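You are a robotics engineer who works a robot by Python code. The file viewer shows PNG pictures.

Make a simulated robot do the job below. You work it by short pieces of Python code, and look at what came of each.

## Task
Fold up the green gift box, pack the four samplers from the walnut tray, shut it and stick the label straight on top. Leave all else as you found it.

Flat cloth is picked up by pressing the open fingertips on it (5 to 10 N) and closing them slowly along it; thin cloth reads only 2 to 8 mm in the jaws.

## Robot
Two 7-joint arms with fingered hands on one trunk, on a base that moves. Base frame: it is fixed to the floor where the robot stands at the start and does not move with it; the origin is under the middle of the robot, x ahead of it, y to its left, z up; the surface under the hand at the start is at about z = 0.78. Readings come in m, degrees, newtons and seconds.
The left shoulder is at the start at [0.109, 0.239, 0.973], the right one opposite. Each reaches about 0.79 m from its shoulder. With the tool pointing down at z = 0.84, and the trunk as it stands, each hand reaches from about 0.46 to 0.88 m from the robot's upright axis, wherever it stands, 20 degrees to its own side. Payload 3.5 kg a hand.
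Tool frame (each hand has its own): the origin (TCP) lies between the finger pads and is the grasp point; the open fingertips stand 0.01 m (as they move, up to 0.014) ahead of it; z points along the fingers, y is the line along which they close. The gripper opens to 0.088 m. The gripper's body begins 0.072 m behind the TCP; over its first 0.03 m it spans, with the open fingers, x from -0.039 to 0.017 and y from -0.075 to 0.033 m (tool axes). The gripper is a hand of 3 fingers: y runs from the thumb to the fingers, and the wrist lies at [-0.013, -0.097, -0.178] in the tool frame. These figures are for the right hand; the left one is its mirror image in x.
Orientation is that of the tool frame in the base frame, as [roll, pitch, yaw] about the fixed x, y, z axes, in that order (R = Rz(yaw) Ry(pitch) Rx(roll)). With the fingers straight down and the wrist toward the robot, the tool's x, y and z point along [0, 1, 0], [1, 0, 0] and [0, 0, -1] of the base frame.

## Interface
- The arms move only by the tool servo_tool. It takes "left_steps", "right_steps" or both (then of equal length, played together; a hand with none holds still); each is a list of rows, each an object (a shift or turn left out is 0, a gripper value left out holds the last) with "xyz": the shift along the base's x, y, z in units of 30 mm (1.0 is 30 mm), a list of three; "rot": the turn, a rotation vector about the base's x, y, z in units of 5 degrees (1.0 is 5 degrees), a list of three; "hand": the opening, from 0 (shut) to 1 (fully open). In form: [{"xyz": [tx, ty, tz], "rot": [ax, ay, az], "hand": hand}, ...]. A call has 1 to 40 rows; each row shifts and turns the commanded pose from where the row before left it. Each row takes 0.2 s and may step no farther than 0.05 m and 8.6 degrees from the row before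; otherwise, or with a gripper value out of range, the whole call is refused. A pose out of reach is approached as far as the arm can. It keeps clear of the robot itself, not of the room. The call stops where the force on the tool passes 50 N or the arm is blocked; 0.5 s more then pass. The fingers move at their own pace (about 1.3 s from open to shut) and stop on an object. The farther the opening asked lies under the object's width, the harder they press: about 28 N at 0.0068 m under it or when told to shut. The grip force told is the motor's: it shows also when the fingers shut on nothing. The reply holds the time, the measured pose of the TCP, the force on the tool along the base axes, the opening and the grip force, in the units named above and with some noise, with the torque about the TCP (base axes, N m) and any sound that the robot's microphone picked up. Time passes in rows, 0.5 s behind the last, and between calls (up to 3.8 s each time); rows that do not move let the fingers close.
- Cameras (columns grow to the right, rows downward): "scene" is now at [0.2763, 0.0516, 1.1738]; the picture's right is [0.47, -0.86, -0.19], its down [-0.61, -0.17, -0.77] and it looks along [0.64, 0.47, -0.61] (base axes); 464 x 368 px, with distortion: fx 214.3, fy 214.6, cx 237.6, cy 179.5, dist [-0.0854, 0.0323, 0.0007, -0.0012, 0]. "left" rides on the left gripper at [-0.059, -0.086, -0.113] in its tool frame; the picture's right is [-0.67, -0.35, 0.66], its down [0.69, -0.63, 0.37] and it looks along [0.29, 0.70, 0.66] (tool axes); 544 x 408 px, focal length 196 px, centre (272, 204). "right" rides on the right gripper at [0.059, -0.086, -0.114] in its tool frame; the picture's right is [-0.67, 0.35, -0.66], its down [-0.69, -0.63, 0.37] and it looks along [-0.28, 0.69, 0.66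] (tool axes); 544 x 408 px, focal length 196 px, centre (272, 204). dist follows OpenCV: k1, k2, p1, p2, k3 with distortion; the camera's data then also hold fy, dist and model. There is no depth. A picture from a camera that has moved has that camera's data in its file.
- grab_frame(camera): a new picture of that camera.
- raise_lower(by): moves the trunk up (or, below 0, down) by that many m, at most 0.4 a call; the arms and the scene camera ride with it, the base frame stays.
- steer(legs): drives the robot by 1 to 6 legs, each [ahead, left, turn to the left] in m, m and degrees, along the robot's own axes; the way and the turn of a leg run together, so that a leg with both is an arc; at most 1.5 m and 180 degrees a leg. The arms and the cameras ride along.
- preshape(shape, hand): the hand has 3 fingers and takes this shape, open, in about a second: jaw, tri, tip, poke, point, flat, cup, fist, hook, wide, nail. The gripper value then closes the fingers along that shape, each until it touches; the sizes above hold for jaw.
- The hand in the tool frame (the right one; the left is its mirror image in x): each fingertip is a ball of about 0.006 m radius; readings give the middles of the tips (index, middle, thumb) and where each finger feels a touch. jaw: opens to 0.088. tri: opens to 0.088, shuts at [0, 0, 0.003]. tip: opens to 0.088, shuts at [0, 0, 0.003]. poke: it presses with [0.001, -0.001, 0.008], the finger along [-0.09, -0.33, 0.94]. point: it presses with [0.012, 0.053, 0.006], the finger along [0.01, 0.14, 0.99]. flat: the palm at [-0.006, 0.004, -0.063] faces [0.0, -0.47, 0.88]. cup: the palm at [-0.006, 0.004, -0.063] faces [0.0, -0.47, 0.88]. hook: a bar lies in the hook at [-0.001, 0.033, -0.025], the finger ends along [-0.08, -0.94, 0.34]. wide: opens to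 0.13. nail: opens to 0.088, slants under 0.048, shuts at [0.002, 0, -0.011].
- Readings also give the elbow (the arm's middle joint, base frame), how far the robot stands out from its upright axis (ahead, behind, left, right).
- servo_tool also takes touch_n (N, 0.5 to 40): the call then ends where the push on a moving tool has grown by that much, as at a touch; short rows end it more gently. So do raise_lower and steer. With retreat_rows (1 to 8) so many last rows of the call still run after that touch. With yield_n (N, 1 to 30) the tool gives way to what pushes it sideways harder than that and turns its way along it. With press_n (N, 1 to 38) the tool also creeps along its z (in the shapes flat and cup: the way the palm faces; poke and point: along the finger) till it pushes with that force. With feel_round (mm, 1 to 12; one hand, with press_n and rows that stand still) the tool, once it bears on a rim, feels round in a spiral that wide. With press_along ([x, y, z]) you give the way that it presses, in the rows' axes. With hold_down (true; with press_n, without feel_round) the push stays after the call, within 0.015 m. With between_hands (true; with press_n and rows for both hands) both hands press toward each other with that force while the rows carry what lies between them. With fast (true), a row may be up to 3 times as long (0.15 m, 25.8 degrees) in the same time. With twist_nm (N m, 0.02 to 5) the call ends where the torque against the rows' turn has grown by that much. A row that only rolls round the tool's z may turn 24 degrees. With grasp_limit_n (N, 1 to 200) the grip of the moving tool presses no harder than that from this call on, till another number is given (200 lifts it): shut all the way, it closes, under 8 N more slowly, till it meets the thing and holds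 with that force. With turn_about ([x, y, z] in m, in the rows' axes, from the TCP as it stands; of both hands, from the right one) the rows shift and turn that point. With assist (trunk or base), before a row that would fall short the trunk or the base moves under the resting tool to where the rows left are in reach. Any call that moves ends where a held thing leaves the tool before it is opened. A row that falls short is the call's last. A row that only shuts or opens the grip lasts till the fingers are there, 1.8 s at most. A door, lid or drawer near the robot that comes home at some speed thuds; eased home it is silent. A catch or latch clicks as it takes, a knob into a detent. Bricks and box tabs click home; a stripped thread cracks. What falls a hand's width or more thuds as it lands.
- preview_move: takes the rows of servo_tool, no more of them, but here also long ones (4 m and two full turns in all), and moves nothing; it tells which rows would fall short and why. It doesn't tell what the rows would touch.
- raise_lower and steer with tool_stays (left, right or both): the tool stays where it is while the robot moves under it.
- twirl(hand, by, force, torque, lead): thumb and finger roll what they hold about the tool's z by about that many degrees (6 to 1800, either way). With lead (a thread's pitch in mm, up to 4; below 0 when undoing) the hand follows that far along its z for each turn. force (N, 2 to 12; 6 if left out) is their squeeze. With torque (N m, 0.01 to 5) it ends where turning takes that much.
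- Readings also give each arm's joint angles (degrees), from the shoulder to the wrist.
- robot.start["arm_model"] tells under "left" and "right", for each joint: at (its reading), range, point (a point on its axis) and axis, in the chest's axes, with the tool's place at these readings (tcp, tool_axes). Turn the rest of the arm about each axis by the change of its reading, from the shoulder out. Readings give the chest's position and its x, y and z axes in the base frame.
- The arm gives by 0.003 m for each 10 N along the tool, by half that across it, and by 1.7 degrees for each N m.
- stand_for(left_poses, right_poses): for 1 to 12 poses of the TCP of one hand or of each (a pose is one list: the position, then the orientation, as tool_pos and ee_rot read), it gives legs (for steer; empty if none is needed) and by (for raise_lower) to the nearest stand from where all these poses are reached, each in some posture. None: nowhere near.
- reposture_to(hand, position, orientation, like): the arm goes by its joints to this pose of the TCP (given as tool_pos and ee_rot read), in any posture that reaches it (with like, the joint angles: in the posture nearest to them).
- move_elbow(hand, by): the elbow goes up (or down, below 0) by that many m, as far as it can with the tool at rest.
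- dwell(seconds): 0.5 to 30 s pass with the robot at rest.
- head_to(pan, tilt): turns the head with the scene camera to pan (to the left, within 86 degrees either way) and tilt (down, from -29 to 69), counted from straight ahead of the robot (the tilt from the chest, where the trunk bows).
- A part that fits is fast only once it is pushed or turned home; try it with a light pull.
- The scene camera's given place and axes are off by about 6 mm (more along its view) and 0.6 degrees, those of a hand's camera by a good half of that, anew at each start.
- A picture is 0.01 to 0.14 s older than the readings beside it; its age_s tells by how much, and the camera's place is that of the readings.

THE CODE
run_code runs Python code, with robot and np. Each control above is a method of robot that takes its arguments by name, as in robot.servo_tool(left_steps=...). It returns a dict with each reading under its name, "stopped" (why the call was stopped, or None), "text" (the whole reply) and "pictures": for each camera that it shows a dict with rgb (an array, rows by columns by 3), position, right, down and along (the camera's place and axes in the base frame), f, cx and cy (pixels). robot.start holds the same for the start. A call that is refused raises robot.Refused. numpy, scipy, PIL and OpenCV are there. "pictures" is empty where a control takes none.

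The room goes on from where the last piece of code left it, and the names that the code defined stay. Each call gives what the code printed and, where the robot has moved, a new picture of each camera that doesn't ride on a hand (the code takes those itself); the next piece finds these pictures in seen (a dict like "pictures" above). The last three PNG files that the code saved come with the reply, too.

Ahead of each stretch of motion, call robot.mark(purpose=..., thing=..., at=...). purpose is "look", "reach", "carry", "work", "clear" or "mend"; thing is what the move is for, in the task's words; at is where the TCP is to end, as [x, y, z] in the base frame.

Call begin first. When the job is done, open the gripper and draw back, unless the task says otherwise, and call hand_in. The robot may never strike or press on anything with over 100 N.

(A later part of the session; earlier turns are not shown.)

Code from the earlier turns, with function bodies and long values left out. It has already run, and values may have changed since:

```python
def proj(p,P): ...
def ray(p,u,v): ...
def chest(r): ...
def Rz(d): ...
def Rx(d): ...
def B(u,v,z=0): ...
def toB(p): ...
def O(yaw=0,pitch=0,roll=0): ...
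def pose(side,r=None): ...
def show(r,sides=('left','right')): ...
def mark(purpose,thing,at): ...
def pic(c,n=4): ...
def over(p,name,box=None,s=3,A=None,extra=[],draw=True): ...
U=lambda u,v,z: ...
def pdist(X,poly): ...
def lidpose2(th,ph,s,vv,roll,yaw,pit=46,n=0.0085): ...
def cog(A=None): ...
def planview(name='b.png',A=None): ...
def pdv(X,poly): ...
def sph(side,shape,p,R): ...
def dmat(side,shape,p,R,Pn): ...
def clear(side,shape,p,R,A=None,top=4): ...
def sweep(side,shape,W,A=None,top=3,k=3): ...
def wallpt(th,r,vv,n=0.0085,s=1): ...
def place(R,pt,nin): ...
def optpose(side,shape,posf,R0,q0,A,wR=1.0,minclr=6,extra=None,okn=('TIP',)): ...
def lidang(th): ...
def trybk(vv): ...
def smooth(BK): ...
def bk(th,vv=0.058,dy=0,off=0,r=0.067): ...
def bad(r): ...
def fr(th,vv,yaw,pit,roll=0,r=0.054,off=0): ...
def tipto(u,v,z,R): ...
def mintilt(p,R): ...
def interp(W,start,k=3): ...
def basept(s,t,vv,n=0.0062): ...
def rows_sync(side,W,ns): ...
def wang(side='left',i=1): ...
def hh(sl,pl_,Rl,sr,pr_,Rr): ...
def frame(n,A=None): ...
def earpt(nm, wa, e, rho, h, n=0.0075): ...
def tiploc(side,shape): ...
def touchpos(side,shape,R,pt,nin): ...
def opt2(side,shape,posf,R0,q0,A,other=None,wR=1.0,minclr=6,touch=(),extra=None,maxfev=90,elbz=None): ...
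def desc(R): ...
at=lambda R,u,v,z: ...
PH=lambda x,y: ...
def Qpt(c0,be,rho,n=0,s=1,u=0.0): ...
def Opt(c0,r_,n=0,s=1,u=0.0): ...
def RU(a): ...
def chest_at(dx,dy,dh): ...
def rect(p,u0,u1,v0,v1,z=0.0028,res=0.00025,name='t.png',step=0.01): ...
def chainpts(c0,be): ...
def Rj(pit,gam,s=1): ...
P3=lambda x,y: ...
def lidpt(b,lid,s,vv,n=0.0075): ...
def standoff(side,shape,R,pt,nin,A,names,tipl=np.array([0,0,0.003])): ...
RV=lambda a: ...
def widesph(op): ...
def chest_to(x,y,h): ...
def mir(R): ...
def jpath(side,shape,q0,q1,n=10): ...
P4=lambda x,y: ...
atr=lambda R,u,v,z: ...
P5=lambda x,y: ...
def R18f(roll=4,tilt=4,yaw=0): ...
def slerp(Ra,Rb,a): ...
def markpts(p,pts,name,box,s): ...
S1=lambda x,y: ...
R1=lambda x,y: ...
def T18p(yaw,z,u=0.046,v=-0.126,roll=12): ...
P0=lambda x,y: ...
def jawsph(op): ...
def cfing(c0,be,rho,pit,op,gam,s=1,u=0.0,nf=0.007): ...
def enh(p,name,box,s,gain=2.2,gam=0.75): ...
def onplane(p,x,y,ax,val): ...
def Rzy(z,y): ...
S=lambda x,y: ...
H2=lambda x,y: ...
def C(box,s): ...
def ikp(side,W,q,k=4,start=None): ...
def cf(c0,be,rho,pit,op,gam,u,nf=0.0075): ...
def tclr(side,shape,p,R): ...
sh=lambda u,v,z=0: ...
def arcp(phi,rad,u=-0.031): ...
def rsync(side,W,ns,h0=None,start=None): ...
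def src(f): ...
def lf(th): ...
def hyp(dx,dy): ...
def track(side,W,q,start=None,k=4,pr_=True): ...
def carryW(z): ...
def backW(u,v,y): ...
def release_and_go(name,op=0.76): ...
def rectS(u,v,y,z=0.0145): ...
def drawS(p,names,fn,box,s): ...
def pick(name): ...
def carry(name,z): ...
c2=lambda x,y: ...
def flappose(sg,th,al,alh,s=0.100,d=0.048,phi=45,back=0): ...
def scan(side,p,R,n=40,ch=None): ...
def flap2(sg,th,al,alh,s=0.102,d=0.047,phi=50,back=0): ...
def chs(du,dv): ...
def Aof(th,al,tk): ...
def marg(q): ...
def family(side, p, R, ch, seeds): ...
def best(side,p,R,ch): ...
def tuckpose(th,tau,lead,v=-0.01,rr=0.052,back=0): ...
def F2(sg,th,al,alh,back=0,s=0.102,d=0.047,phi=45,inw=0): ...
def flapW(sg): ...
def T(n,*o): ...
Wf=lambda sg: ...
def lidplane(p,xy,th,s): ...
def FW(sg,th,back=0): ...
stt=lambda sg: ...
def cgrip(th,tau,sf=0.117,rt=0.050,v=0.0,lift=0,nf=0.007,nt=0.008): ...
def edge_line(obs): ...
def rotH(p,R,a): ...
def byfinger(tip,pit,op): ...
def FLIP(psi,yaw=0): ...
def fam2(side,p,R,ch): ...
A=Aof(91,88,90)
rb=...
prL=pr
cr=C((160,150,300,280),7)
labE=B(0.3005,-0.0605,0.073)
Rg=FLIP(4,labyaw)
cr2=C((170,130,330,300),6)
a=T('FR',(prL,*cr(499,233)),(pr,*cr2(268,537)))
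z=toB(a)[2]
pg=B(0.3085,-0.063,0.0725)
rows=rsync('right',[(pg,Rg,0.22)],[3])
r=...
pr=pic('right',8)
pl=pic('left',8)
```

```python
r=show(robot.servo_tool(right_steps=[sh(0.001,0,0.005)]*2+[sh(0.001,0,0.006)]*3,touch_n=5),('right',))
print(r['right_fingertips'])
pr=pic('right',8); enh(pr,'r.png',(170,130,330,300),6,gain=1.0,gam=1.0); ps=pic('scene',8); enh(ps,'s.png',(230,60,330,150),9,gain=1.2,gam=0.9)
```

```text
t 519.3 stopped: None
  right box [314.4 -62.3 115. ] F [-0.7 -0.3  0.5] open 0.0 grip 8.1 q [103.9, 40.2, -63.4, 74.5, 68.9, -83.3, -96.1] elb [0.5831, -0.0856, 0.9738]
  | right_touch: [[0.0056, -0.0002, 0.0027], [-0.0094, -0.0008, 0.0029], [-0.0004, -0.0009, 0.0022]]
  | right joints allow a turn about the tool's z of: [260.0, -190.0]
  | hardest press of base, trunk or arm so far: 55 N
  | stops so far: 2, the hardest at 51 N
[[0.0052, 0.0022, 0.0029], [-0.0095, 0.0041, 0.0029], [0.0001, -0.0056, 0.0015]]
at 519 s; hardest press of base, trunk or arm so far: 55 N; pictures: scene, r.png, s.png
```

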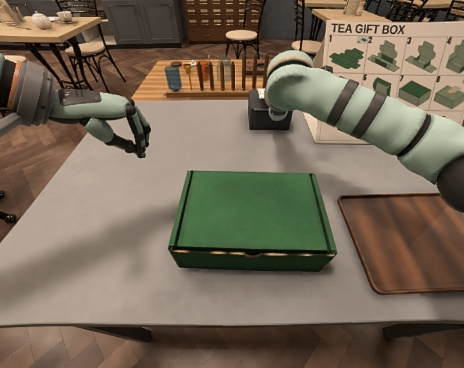

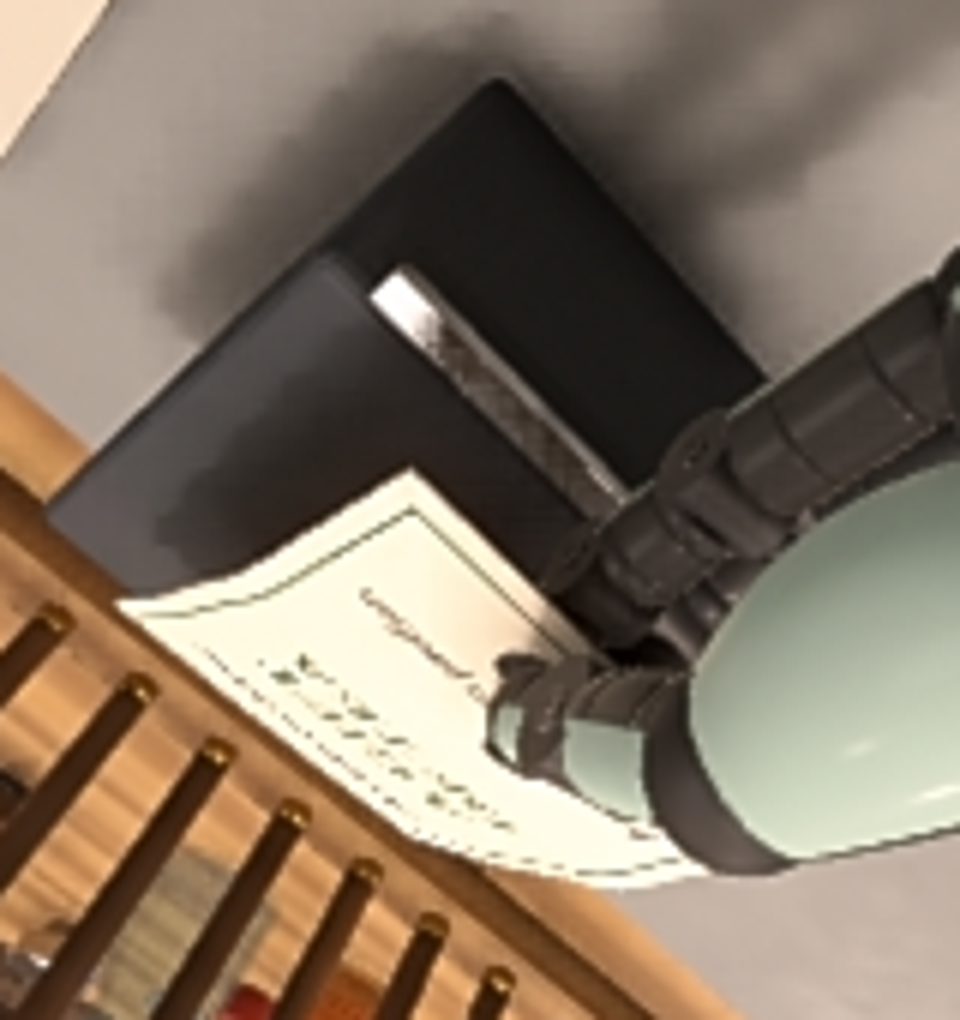

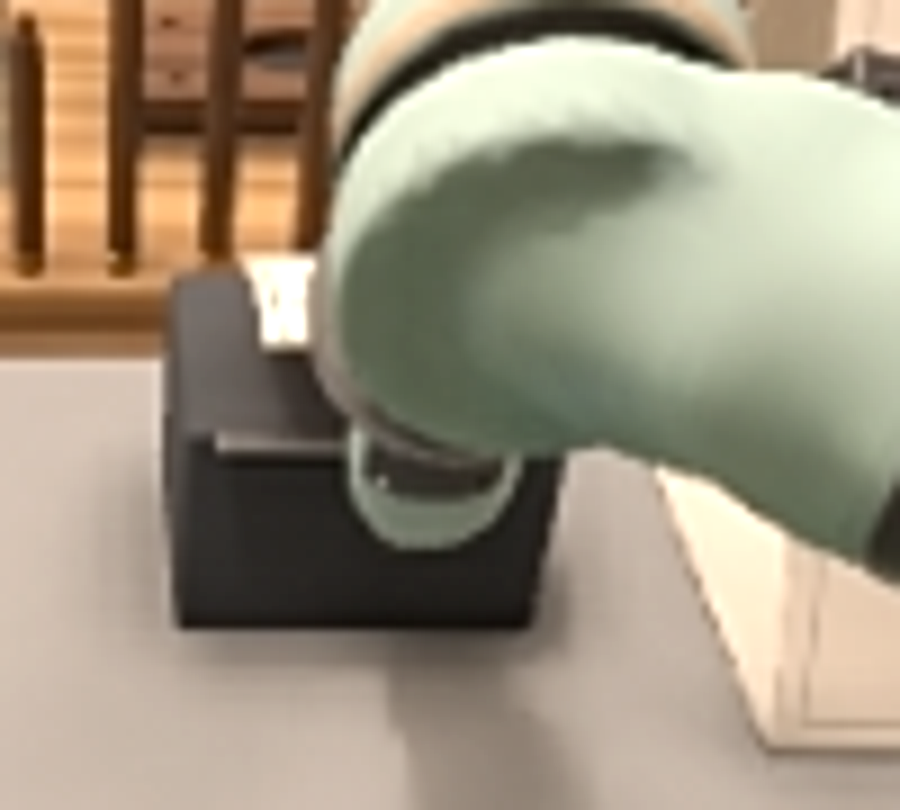

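```python
p,R=pose('right')
def intool(pic_,xy,x,p,R):
    o=R.T@(np.array(pic_['position'])-p); d=R.T@ray(pic_,*xy); return np.round((o+d*(x-o[0])/d[0])*1000,1)
print('left edge',[intool(pr,cr2(*a),-0.038,p,R).tolist() for a in [(705,873),(620,890),(520,880),(450,855),(412,840)]])
print('right edge',[intool(pr,cr2(*a),0.038,p,R).tolist() for a in [(410,465),(290,540),(200,588),(115,602)]])
cs2=C((230,60,330,150),9)
X=T('farL',(pr,*cr2(412,840)),(ps,*cs2(238,255))); print(np.round(R.T@(X-p)*1000,1))
print(onplane(ps,*cs2(262,350),0,0.306))
c0=chest(r); bk=Rz(rb[2])@[-0.12,0,0]; ch_=(c0[0]+bk,c0[1])
Wc=[(B(0.12,-0.05,0.138),FLIP(6,0)),(B(-0.047,-0.02,0.135),FLIP(8,0)),(B(-0.047,-0.02,0.10),FLIP(18,0)),(B(-0.10,-0.02,0.115),FLIP(18,0)),(B(-0.096,-0.02,0.06),FLIP(18,0))]
track('right',Wc,np.array(r['right_joint angles']),start=(p+bk,R))
for w in Wc: print(clear('right',0.0,*w,A,top=3))
```

```text
left edge [[-38.0, -1.6, 10.2], [-38.0, -2.1, 28.3], [-38.0, 3.3, 57.2], [-38.0, 12.5, 85.7], [-38.0, 18.8, 104.7]]
right edge [[38.0, -5.4, -15.6], [38.0, -4.8, 12.2], [38.0, -0.7, 44.0], [38.0, 25.1, 120.3]]
farL [417.7 -18.6  87.4] [[-0.0, 0.1], [0.0, 0.0]]
[-39.   19.8 107. ]
[306.  -20.6 111.3]
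   r [120. -50. 138.] [ 106   43  -64   91   78 -101  -77] e0.000 elbB [-157. -299.  208.] wrB [-47. -37. 253.]
   r [-47. -20. 135.] [ 116   44  -72  122  101 -125  -34] e0.000 elbB [-160. -290.  255.] wrB [-210.   -7.  256.]
   r [-47. -20. 100.] [ 112   43  -70  118  105 -121  -40] e0.000 elbB [-157. -293.  235.] wrB [-186.   -7.  247.]
   r [-100.  -20.  115.] [ 120   44  -73  127  113 -123  -28] e0.000 elbB [-162. -284.  272.] wrB [-239.   -7.  262.]
   r [-96. -20.  60.] [ 112   41  -76  127  103 -122  -27] e0.000 elbB [-154. -282.  228.] wrB [-235.   -7.  207.]
mid2-b:30 mid2-lid:30 midroot-lid:31
mid2-f:29 idx2-f:31 mid2-lid:32
mid2-f:0 idx2-f:3 mid1-f:4
idxTIP-f:28 midTIP-f:28 mid0-f:30
thbTIP-f:3 thb0-f:7 idxTIP-f:7
at 519 s; hardest press of base, trunk or arm so far: 55 N; pictures: none, as the robot has not moved
```

```python
mark('carry','label',B(-0.047,-0.02,0.10))
r=show(robot.steer(legs=[[-0.12,0,0]]),('right',)); rb=np.array(r['robot x, y, heading']); ch_=chest(r)
if r['stopped'] is None:
    W=[(B(0.14,-0.053,0.14),FLIP(5,0)),(B(-0.047,-0.02,0.138),FLIP(8,0))]
    r=show(robot.servo_tool(right_steps=rsync('right',W,[3,8])))
ps=pic('scene',8); pl=pic('left',8); pr=pic('right',8)
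tgt=np.array([B(u,v,0.079) for u,v in ((-0.0555,0.018),(-0.0555,-0.058),(0.0575,-0.058),(0.0575,0.018))])
over(pr,'r.png',s=2,A=A,extra=[tgt]); over(pl,'l.png',s=2,A=A,extra=[tgt])
```

```text
t 521.1 stopped: None
  right box [194.6 -65.1 113.7] F [ 0.5  0.3 -0.3] open 0.0 grip 8.3 q [103.9, 40.1, -63.5, 74.4, 68.8, -83.2, -96.1] elb [0.4686, -0.11, 0.9715]
  | right_touch: [[0.0069, -0.0012, 0.0024], [-0.0098, -0.0005, 0.0021], [0.0002, -0.0002, 0.0031]]
  | hardest press of base, trunk or arm so far: 55 N
  | stops so far: 2, the hardest at 51 N
t 523.8 stopped: None
  left box [-87.9 171.  165.8] F [-0.3 -0.1 -0.8] open 0.0 grip 19.7 q [89.8, 87.9, -41.9, 120.5, 123.9, -64.5, 19.5] elb [0.1627, 0.6383, 1.0264]
  right box [-47.4 -22.4 141.2] F [ 0.4  1.2 -0.6] open 0.0 grip 7.8 q [118.1, 45.6, -72.8, 123.1, 102.0, -123.4, -34.5] elb [0.4603, -0.1176, 1.0498]
  | right_touch: [[0.0059, -0.0006, 0.0031], [-0.0089, -0.0016, 0.0022], [0.0008, -0.001, 0.0033]]
  | right joints allow a turn about the tool's z of: [170.0, -110.0]
  | hardest press of base, trunk or arm so far: 55 N
  | stops so far: 2, the hardest at 51 N
at 524 s; hardest press of base, trunk or arm so far: 55 N; pictures: scene, r.png, l.png
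```

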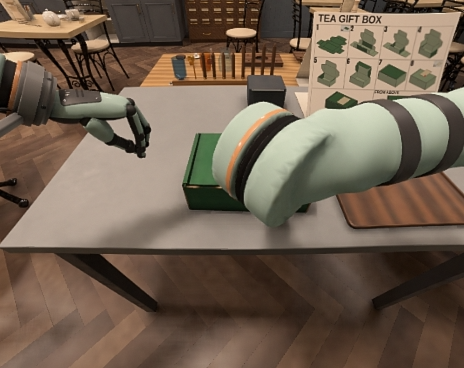

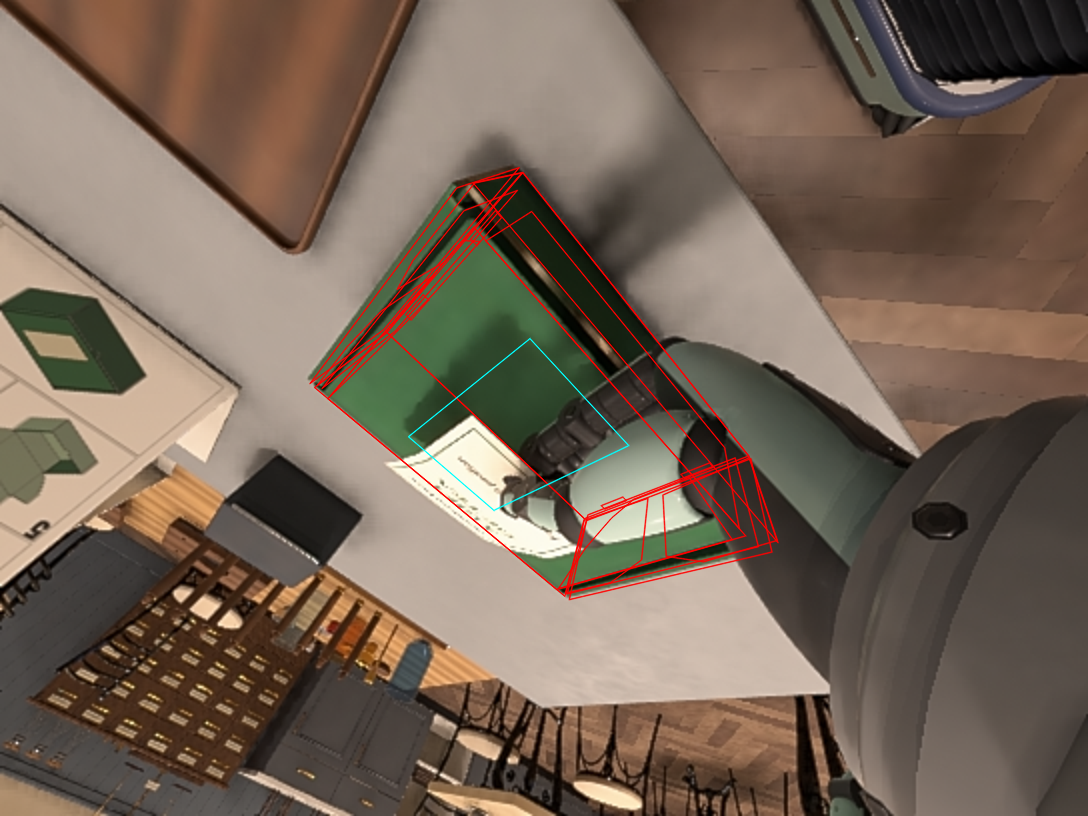

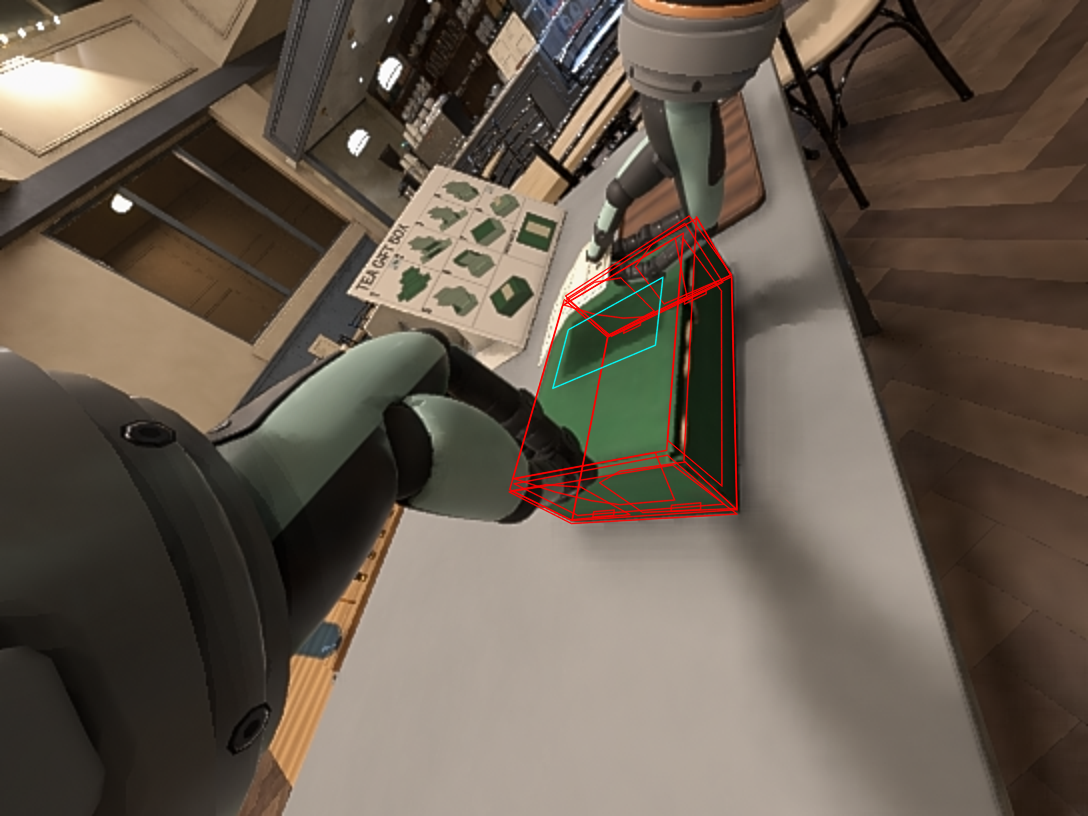

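```python
enh(pr,'r.png',(180,195,300,290),9,gain=0.9,gam=1.2); enh(pl,'l.png',(255,110,335,200),11,gain=0.9,gam=1.2)
```

```text
at 524 s; hardest press of base, trunk or arm so far: 55 N; pictures: r.png, l.png
```

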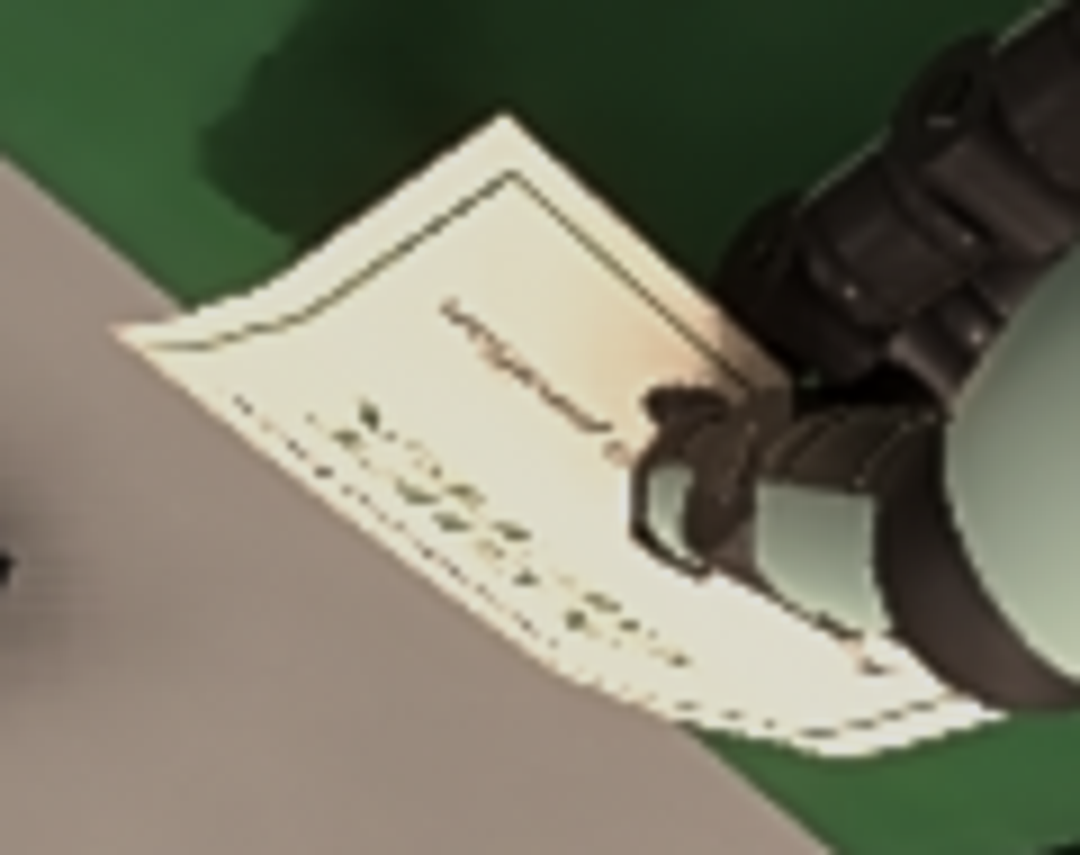

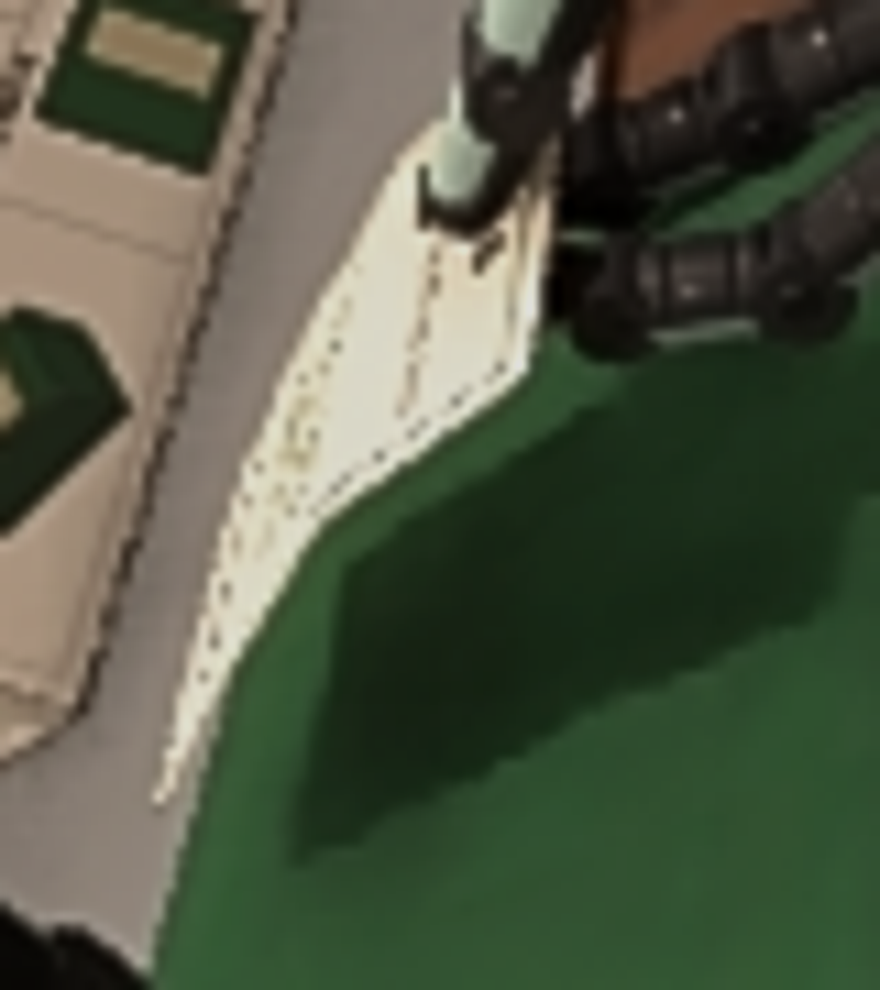

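```python
from scipy.optimize import least_squares
cr=C((180,195,300,290),9); cl=C((255,110,335,200),11)
T('farL',(pr,*cr(555,678)),(pl,*cl(155,805))); T('nearR',(pr,*cr(505,112)),(pl,*cl(587,65)))
LW,LL=0.0762,0.114
def strip(x,n=6):
    u,v,z,yaw,roll=x[:5]; an=np.radians(x[5:5+n]); pts=[np.zeros(3)]
    for a in an: pts.append(pts[-1]+LL/n*np.array([np.cos(a),0,-np.sin(a)]))
    Q=Rz(yaw)@Rx(roll); c=np.array(pts)
    return [np.array([B(*(np.array([u,v,z])/1000+Q@(q+[0,sg*LW/2,0]))) for q in c]) for sg in (1,-1)]
def dpoly(P,xy):
    d=[]
    for a,b in zip(P[:-1],P[1:]):
        t=np.clip((xy-a)@(b-a)/((b-a)@(b-a)),0,1); d.append(np.linalg.norm(a+t*(b-a)-xy))
    return min(d)
def fitlab(obs,x0):
    def f(x):
        Lf,Rt=strip(x); res=[]
        for p,xy,k in obs:
            xy=np.array(xy)
            if k in('nL','nR','fL','fR'): res+=list(proj(p,{'nL':Lf[0],'nR':Rt[0],'fL':Lf[-1],'fR':Rt[-1]}[k])-xy)
            else: res.append(dpoly(proj(p,{'L':Lf,'R':Rt,'N':np.array([Lf[0],Rt[0]]),'F':np.array([Lf[-1],Rt[-1]])}[k]),xy))
        res+=list(0.02*np.diff(x[5:])); return np.array(res)
    s=least_squares(f,x0); return s.x,np.sqrt(np.mean(s.fun**2))
obs=[(pr,cr(555,678),'fL'),(pl,cl(155,805),'fL'),(pr,cr(505,112),'nR'),(pr,cr(107,330),'fR'),(pl,cl(528,375),'nL'),(pl,cl(548,240),'N'),(pr,cr(700,300),'N'),(pr,cr(330,515),'F')]
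obs+=[(pr,cr(*a),'L') for a in [(1005,716),(920,741),(845,758),(700,725)]]+[(pr,cr(*a),'R') for a in [(400,187),(280,272),(190,312)]]+[(pl,cl(*a),'L') for a in [(430,450),(325,530),(235,665)]]+[(pl,cl(*a),'R') for a in [(405,150),(330,275),(245,455)]]
x,e=fitlab(obs,np.array([-56,-22,142,0,0,5,5,10,20,25,30.])); print(np.round(x,1),e)
Lf,Rt=strip(x); print([np.round(toB(a)*1000,1) for a in (Lf[0],Rt[0],Lf[-1],Rt[-1])]); print(desc(pose('right')[1]))
for k,a,z in (('lidFR',(474,219),0.077),('lidBR',(328,391),0.080),('lidBL',(563,588),0.080)): print(k,onplane(pr,*c2(*a),2,z))
enh(pr,'r.png',(145,80,390,310),4,gain=1.8,gam=0.8)
```

```text
farL [ 47.7  15.9 107.9] [[0.4, -0.5], [-0.4, -0.1]]
nearR [-50.2 -58.6 135.6] [[0.8, -0.9], [-0.5, -0.0]]
[-56.9 -22.1 142.1   0.9  -1.8   5.8   3.1  20.   26.7  33.4  15.5] 0.5273374686628467
[array([-57.5,  16. , 140.9]), array([-56.3, -60.2, 143.3]), array([ 49.4,  16.7, 107.5]), array([ 50.6, -59.5, 109.8])]
z[ 0.99  0.   -0.14] y[-0.14 -0.   -0.99]
lidFR [ -73.1 -109.4   77. ]
lidBR [  73.5 -109.9   80. ]
lidBL [ 73.  108.8  80. ]
at 524 s; hardest press of base, trunk or arm so far: 55 N; pictures: r.png
```

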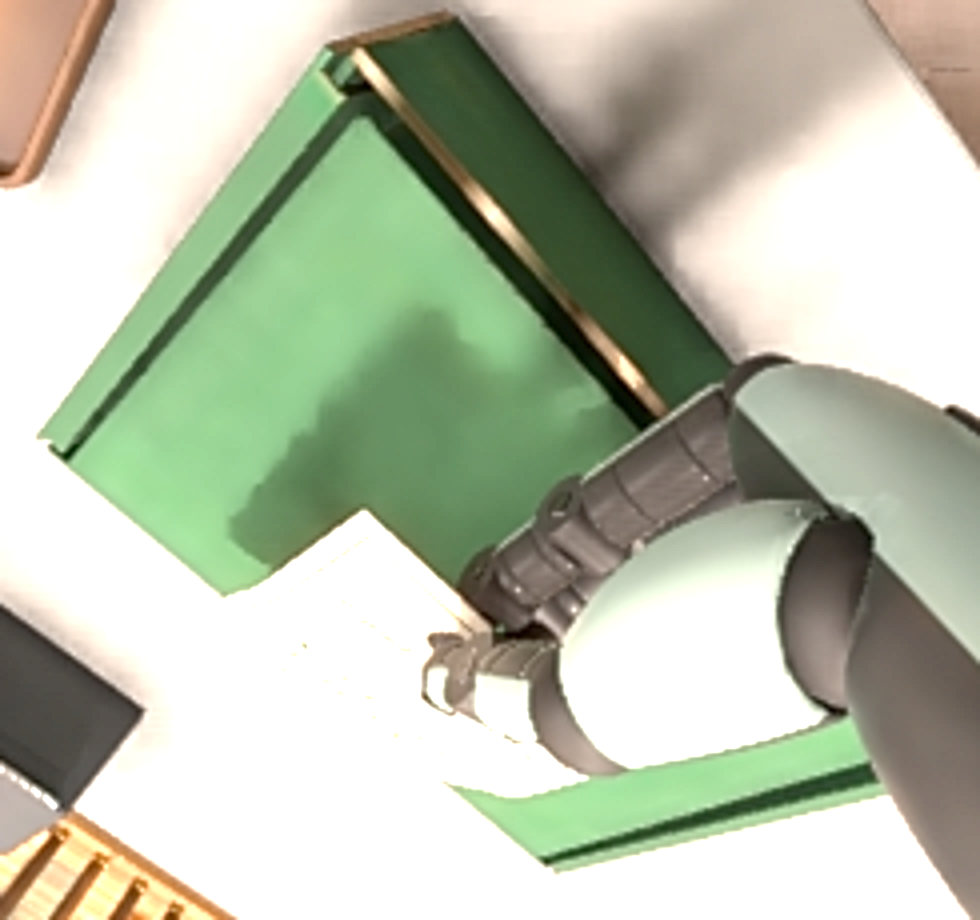

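```python
for pit in (15,22,28):
    for z in (0.098,0.103):
        print(pit,z,clear('right',0.0,B(-0.044,-0.0205,z),FLIP(pit,-0.6),A,top=3))
ch_=chest(r)
PL=(B(0.040,-0.020,0.090),O(-55,12))
WL=[(B(0.0,0.09,0.15),O(-55,12)),(B(0.040,-0.020,0.118),O(-55,12)),PL,(B(-0.047,-0.02,0.087),O(-55,12))]
track('left',WL,np.array(r['left_joint angles']))
for w in WL[:3]: print(hh(0.0,*w,0.0,B(-0.044,-0.0205,0.102),FLIP(22)))
for u in (0.02,-0.02,-0.047): print(u,hh(0.0,B(u,-0.02,0.087),O(-55,12),0.2,B(-0.096,-0.035,0.058),FLIP(18)))
```

```text
15 0.098 mid2-f:-3 idx2-f:-1 mid1-tk:0
15 0.103 mid2-f:2 idx2-f:4 mid1-tk:5
22 0.098 mid2-f:1 idx2-f:3 mid1-tk:4
22 0.103 mid2-f:6 idx2-f:8 mid1-tk:9
28 0.098 mid2-f:5 mid1-lid:7 mid1-tk:7
28 0.103 mid2-f:10 mid1-f:12 mid1-lid:12
   l [ -0.  90. 150.] [ 98  64 -51 101 112 -69  23] e0.000 elbB [-232.  422.  216.] wrB [-65. 205. 304.]
   l [ 40. -20. 118.] [104  44 -57  86 100 -66  26] e0.000 elbB [-180.  327.  201.] wrB [-25.  95. 272.]
   l [ 40. -20.  90.] [101  43 -58  87  96 -63  26] e0.000 elbB [-181.  329.  185.] wrB [-25.  95. 244.]
   l [-47. -20.  87.] [ 99  51 -60 110  88 -65  46] e0.000 elbB [-196.  366.  191.] wrB [-112.   95.  241.]
cam~wrist:90
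cam~flange:14
cam~flange:17
0.02 cam~flange:58
-0.02 cam~flange:27
-0.047 cam~flange:14
at 524 s; hardest press of base, trunk or arm so far: 55 N; pictures: none, as the robot has not moved
```

```python
RLp=O(-75,12)
for w in [B(0.0,0.10,0.15),B(0.040,-0.020,0.118),B(0.040,-0.020,0.09)]: print(hh(0.0,w,RLp,0.0,B(-0.044,-0.0205,0.102),FLIP(23)))
for u in (0.02,-0.02,-0.047): print(u,hh(0.0,B(u,-0.02,0.087),RLp,0.2,B(-0.096,-0.035,0.058),FLIP(18)))
track('left',[(B(0.0,0.10,0.15),RLp),(B(0.040,-0.020,0.09),RLp),(B(-0.047,-0.02,0.087),RLp)],np.array(r['left_joint angles']))
W=[(B(-0.0395,-0.0208,0.1175),FLIP(9,-0.6)),(B(-0.0395,-0.0208,0.112),FLIP(11,-0.6)),(B(-0.043,-0.0208,0.102),FLIP(23,-0.6))]
Rr=rsync('right',W,[3,2,4]); L=rsync('left',[(B(0.005,0.115,0.15),RLp)],[9])
r=show(robot.servo_tool(left_steps=L,right_steps=Rr))
ps=pic('scene',8); pl=pic('left',8); pr=pic('right',8)
over(pr,'r.png',box=(145,110,390,330),s=4,A=A,extra=[tgt],draw=True); over(pl,'l.png',box=(230,70,480,290),s=4,A=A,extra=[tgt])
```

```text
idx2~flange:108
cam~flange:55
cam~flange:57
0.02 idxTIP~thbTIP:95
-0.02 idxTIP~thbTIP:55
-0.047 idxTIP~thbTIP:29
   l [  0. 100. 150.] [ 96  60 -46  89 133 -79  -5] e0.000 elbB [-222.  410.  202.] wrB [-22. 231. 304.]
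   l [ 40. -20.  90.] [100  39 -53  74 119 -71  -7] e0.000 elbB [-176.  311.  175.] wrB [ 18. 111. 244.]
   l [-47. -20.  87.] [ 97  49 -55 100 110 -64  11] e0.000 elbB [-194.  361.  176.] wrB [-69. 111. 241.]
t 526.1 stopped: None
  left box [  5.8 113.8 148.9] F [-0.5  0.1  0.6] open 0.0 grip 20.0 q [95.8, 61.2, -45.2, 88.5, 134.6, -80.4, -6.1] elb [0.2788, 0.5715, 0.9844]
  right box [-43.  -19.4 102.1] F [0.9 0.5 1.7] open 0.0 grip 7.6 q [114.6, 44.5, -70.5, 115.4, 110.0, -117.8, -43.1] elb [0.4605, -0.1174, 1.0323]
  | right_touch: [[0.0046, -0.0007, 0.0033], [-0.0069, 0.0356, -0.026], [0.0012, -0.0017, 0.0016]]
  | left joints allow a turn about the tool's z of: [50.0, -160.0]
  | right joints allow a turn about the tool's z of: [180.0, -210.0]
  | hardest press of base, trunk or arm so far: 55 N
  | stops so far: 2, the hardest at 51 N
at 526 s; hardest press of base, trunk or arm so far: 55 N; pictures: scene, r.png, l.png
```

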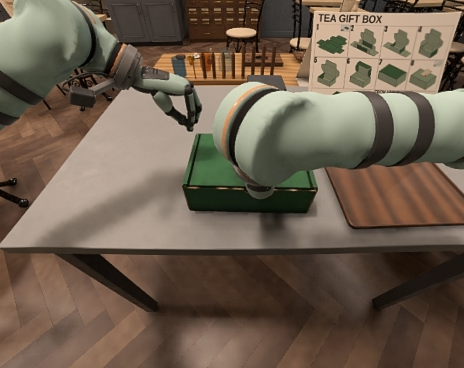

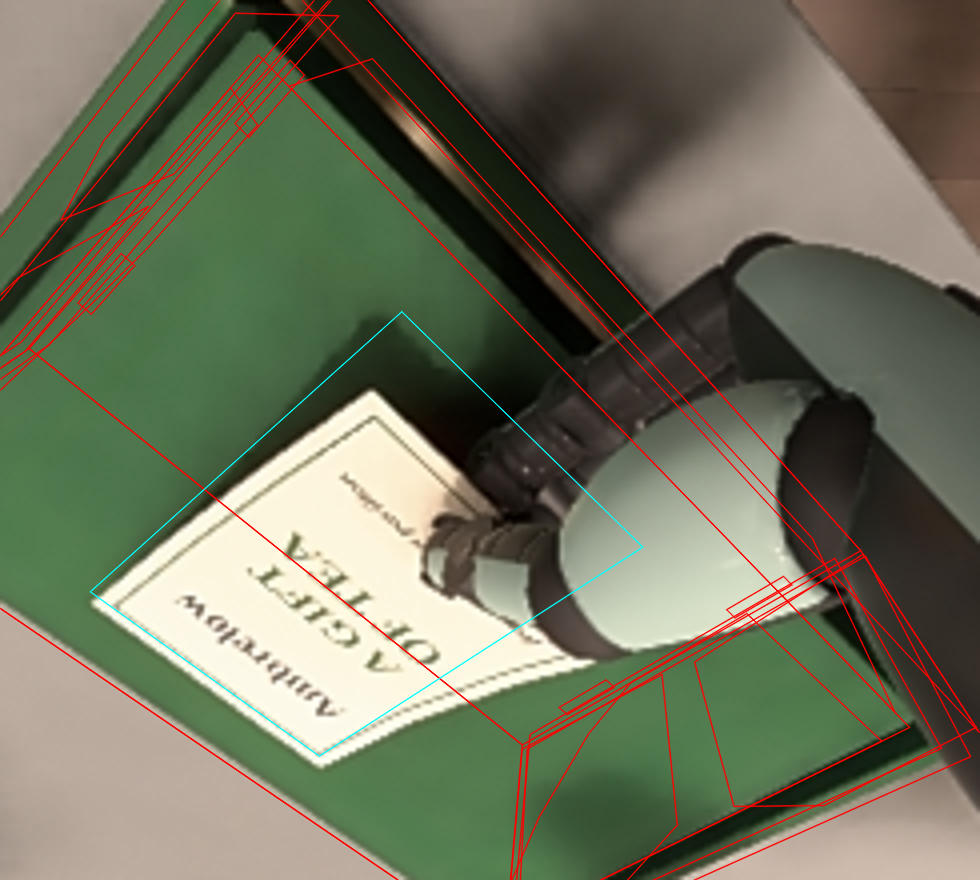

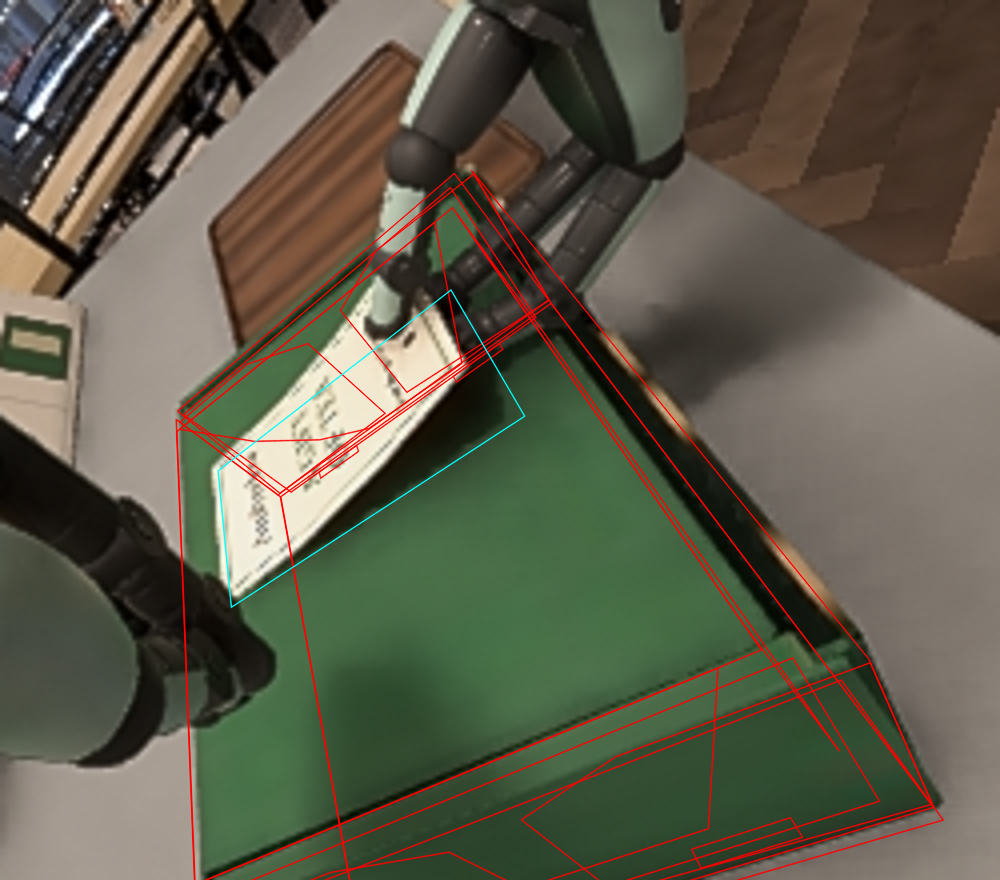

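```python
RLp=O(-75,7)
mark('work','label',B(0.045,-0.02,0.089))
L=rsync('left',[(B(0.043,-0.005,0.122),RLp),(B(0.046,-0.02,0.097),RLp)],[5,2])
r=show(robot.servo_tool(left_steps=L),('left',))
if r['stopped'] is None:
    r=show(robot.servo_tool(left_steps=[sh(0,0,-0.002)]*2+[{}]*5,press_n=6,press_along=[0,0,-1],hold_down=True))
pl=pic('left',8); pr=pic('right',8)
over(pr,'r.png',box=(145,110,390,330),s=4,A=A,extra=[tgt],draw=True); over(pl,'l.png',box=(200,70,480,330),s=3,A=A,extra=[tgt])
```

```text
t 528.6 stopped: None
  left box [ 46.1 -20.3  96.8] F [ 0.2 -0.5  0.6] open 0.0 grip 19.7 q [103.8, 37.2, -54.2, 70.3, 120.1, -76.7, -3.1] elb [0.3528, 0.4627, 0.9738]
  | right_touch: [[0.0046, -0.0004, 0.0034], [-0.0067, 0.0363, -0.0272], [-0.0002, -0.0017, 0.0034]]
  | left joints allow a turn about the tool's z of: [40.0, -140.0]
  | hardest press of base, trunk or arm so far: 55 N
  | stops so far: 2, the hardest at 51 N
t 530.1 stopped: None
  left box [ 47.1 -20.3  89.5] F [-0.7  0.2  5.5] open 0.0 grip 19.7 q [102.9, 37.1, -54.1, 70.6, 119.2, -76.0, -3.6] elb [0.3542, 0.4615, 0.9697]
  right box [-43.2 -20.6 101.7] F [1.7 0.4 1.7] open 0.0 grip 8.5 q [114.3, 44.7, -70.3, 115.2, 110.1, -117.6, -43.9] elb [0.4641, -0.116, 1.0283]
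  | left_mean force: [-0.51, -0.31, 6.79]
  | left_still pressing with: 6
  | right_mean force: [1.67, 0.84, 1.47]
  | right_touch: [[0.0044, -0.0012, 0.0028], [-0.0086, -0.0003, 0.0028], [-0.0002, -0.0013, 0.0029]]
  | left joints allow a turn about the tool's z of: [40.0, -150.0]
  | hardest press of base, trunk or arm so far: 55 N
  | stops so far: 2, the hardest at 51 N
at 530 s; hardest press of base, trunk or arm so far: 55 N; pictures: scene, r.png, l.png
```

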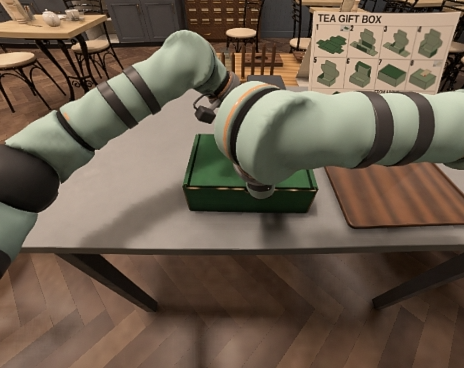

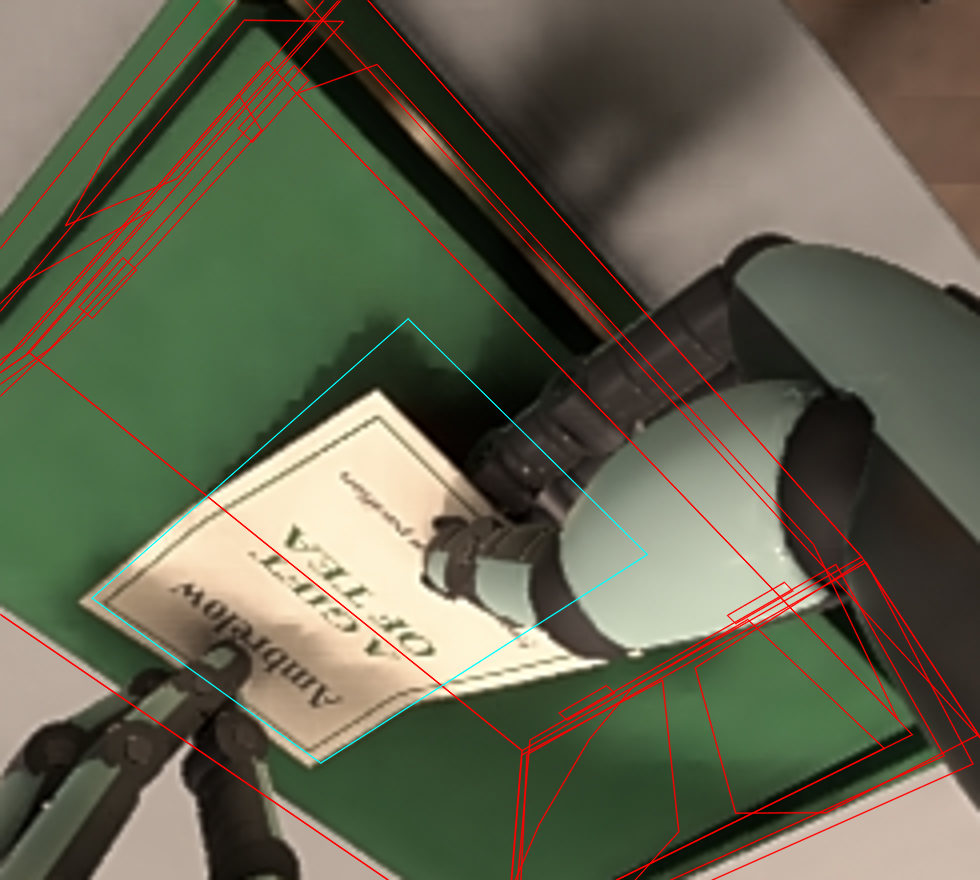

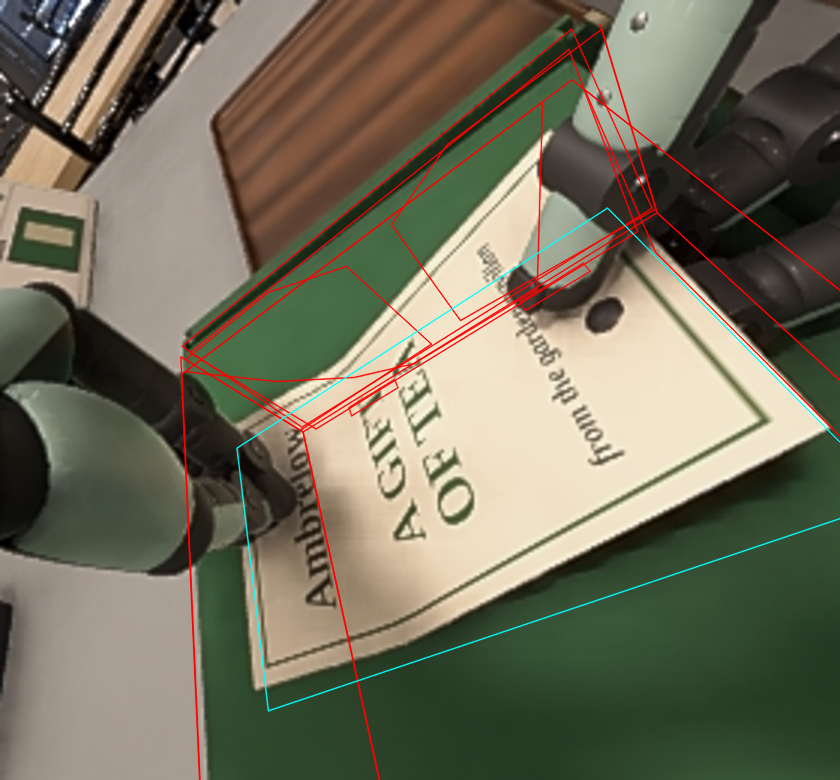

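```python
p,R=pose('right'); mark('clear','label',p+U(-0.056,0,0.01))
yv=R[:,1]
W=[(p-yv*0.004+[0,0,0.001],R,0.09),(p-yv*0.008+[0,0,0.001],R,0.18),(p-yv*0.008+U(-0.012,0,0.001),R,0.18),(p-yv*0.008+U(-0.056,0,0.003),R,0.18)]
r=show(robot.servo_tool(right_steps=rsync('right',W,[1,2,2,3],h0=0.0)))
pl=pic('left',8); pr=pic('right',8)
over(pr,'r.png',box=(145,110,390,330),s=4,A=A,extra=[tgt],draw=True); over(pl,'l.png',box=(200,70,544,330),s=3,draw=False)
```

```text
t 532.2 stopped: None
  left box [ 46.8 -20.1  89.4] F [ 0.4 -0.6  6.7] open 0.0 grip 19.6 q [102.7, 37.1, -54.1, 70.6, 119.3, -75.9, -3.7] elb [0.3565, 0.4656, 0.969]
  right box [-96.3 -20.9 110.9] F [ 0.9 -0.1  0.8] open 0.0172 grip 0.0 q [120.0, 45.1, -72.6, 124.6, 116.4, -119.2, -32.3] elb [0.4579, -0.115, 1.0607]
  | left_still pressing with: 6
  | right_touch: [-, [-0.0085, 0.0088, 0.0021], -]
  | right joints allow a turn about the tool's z of: [80.0, -130.0]
  | hardest press of base, trunk or arm so far: 55 N
  | stops so far: 2, the hardest at 51 N
at 532 s; hardest press of base, trunk or arm so far: 55 N; pictures: scene, r.png, l.png
```

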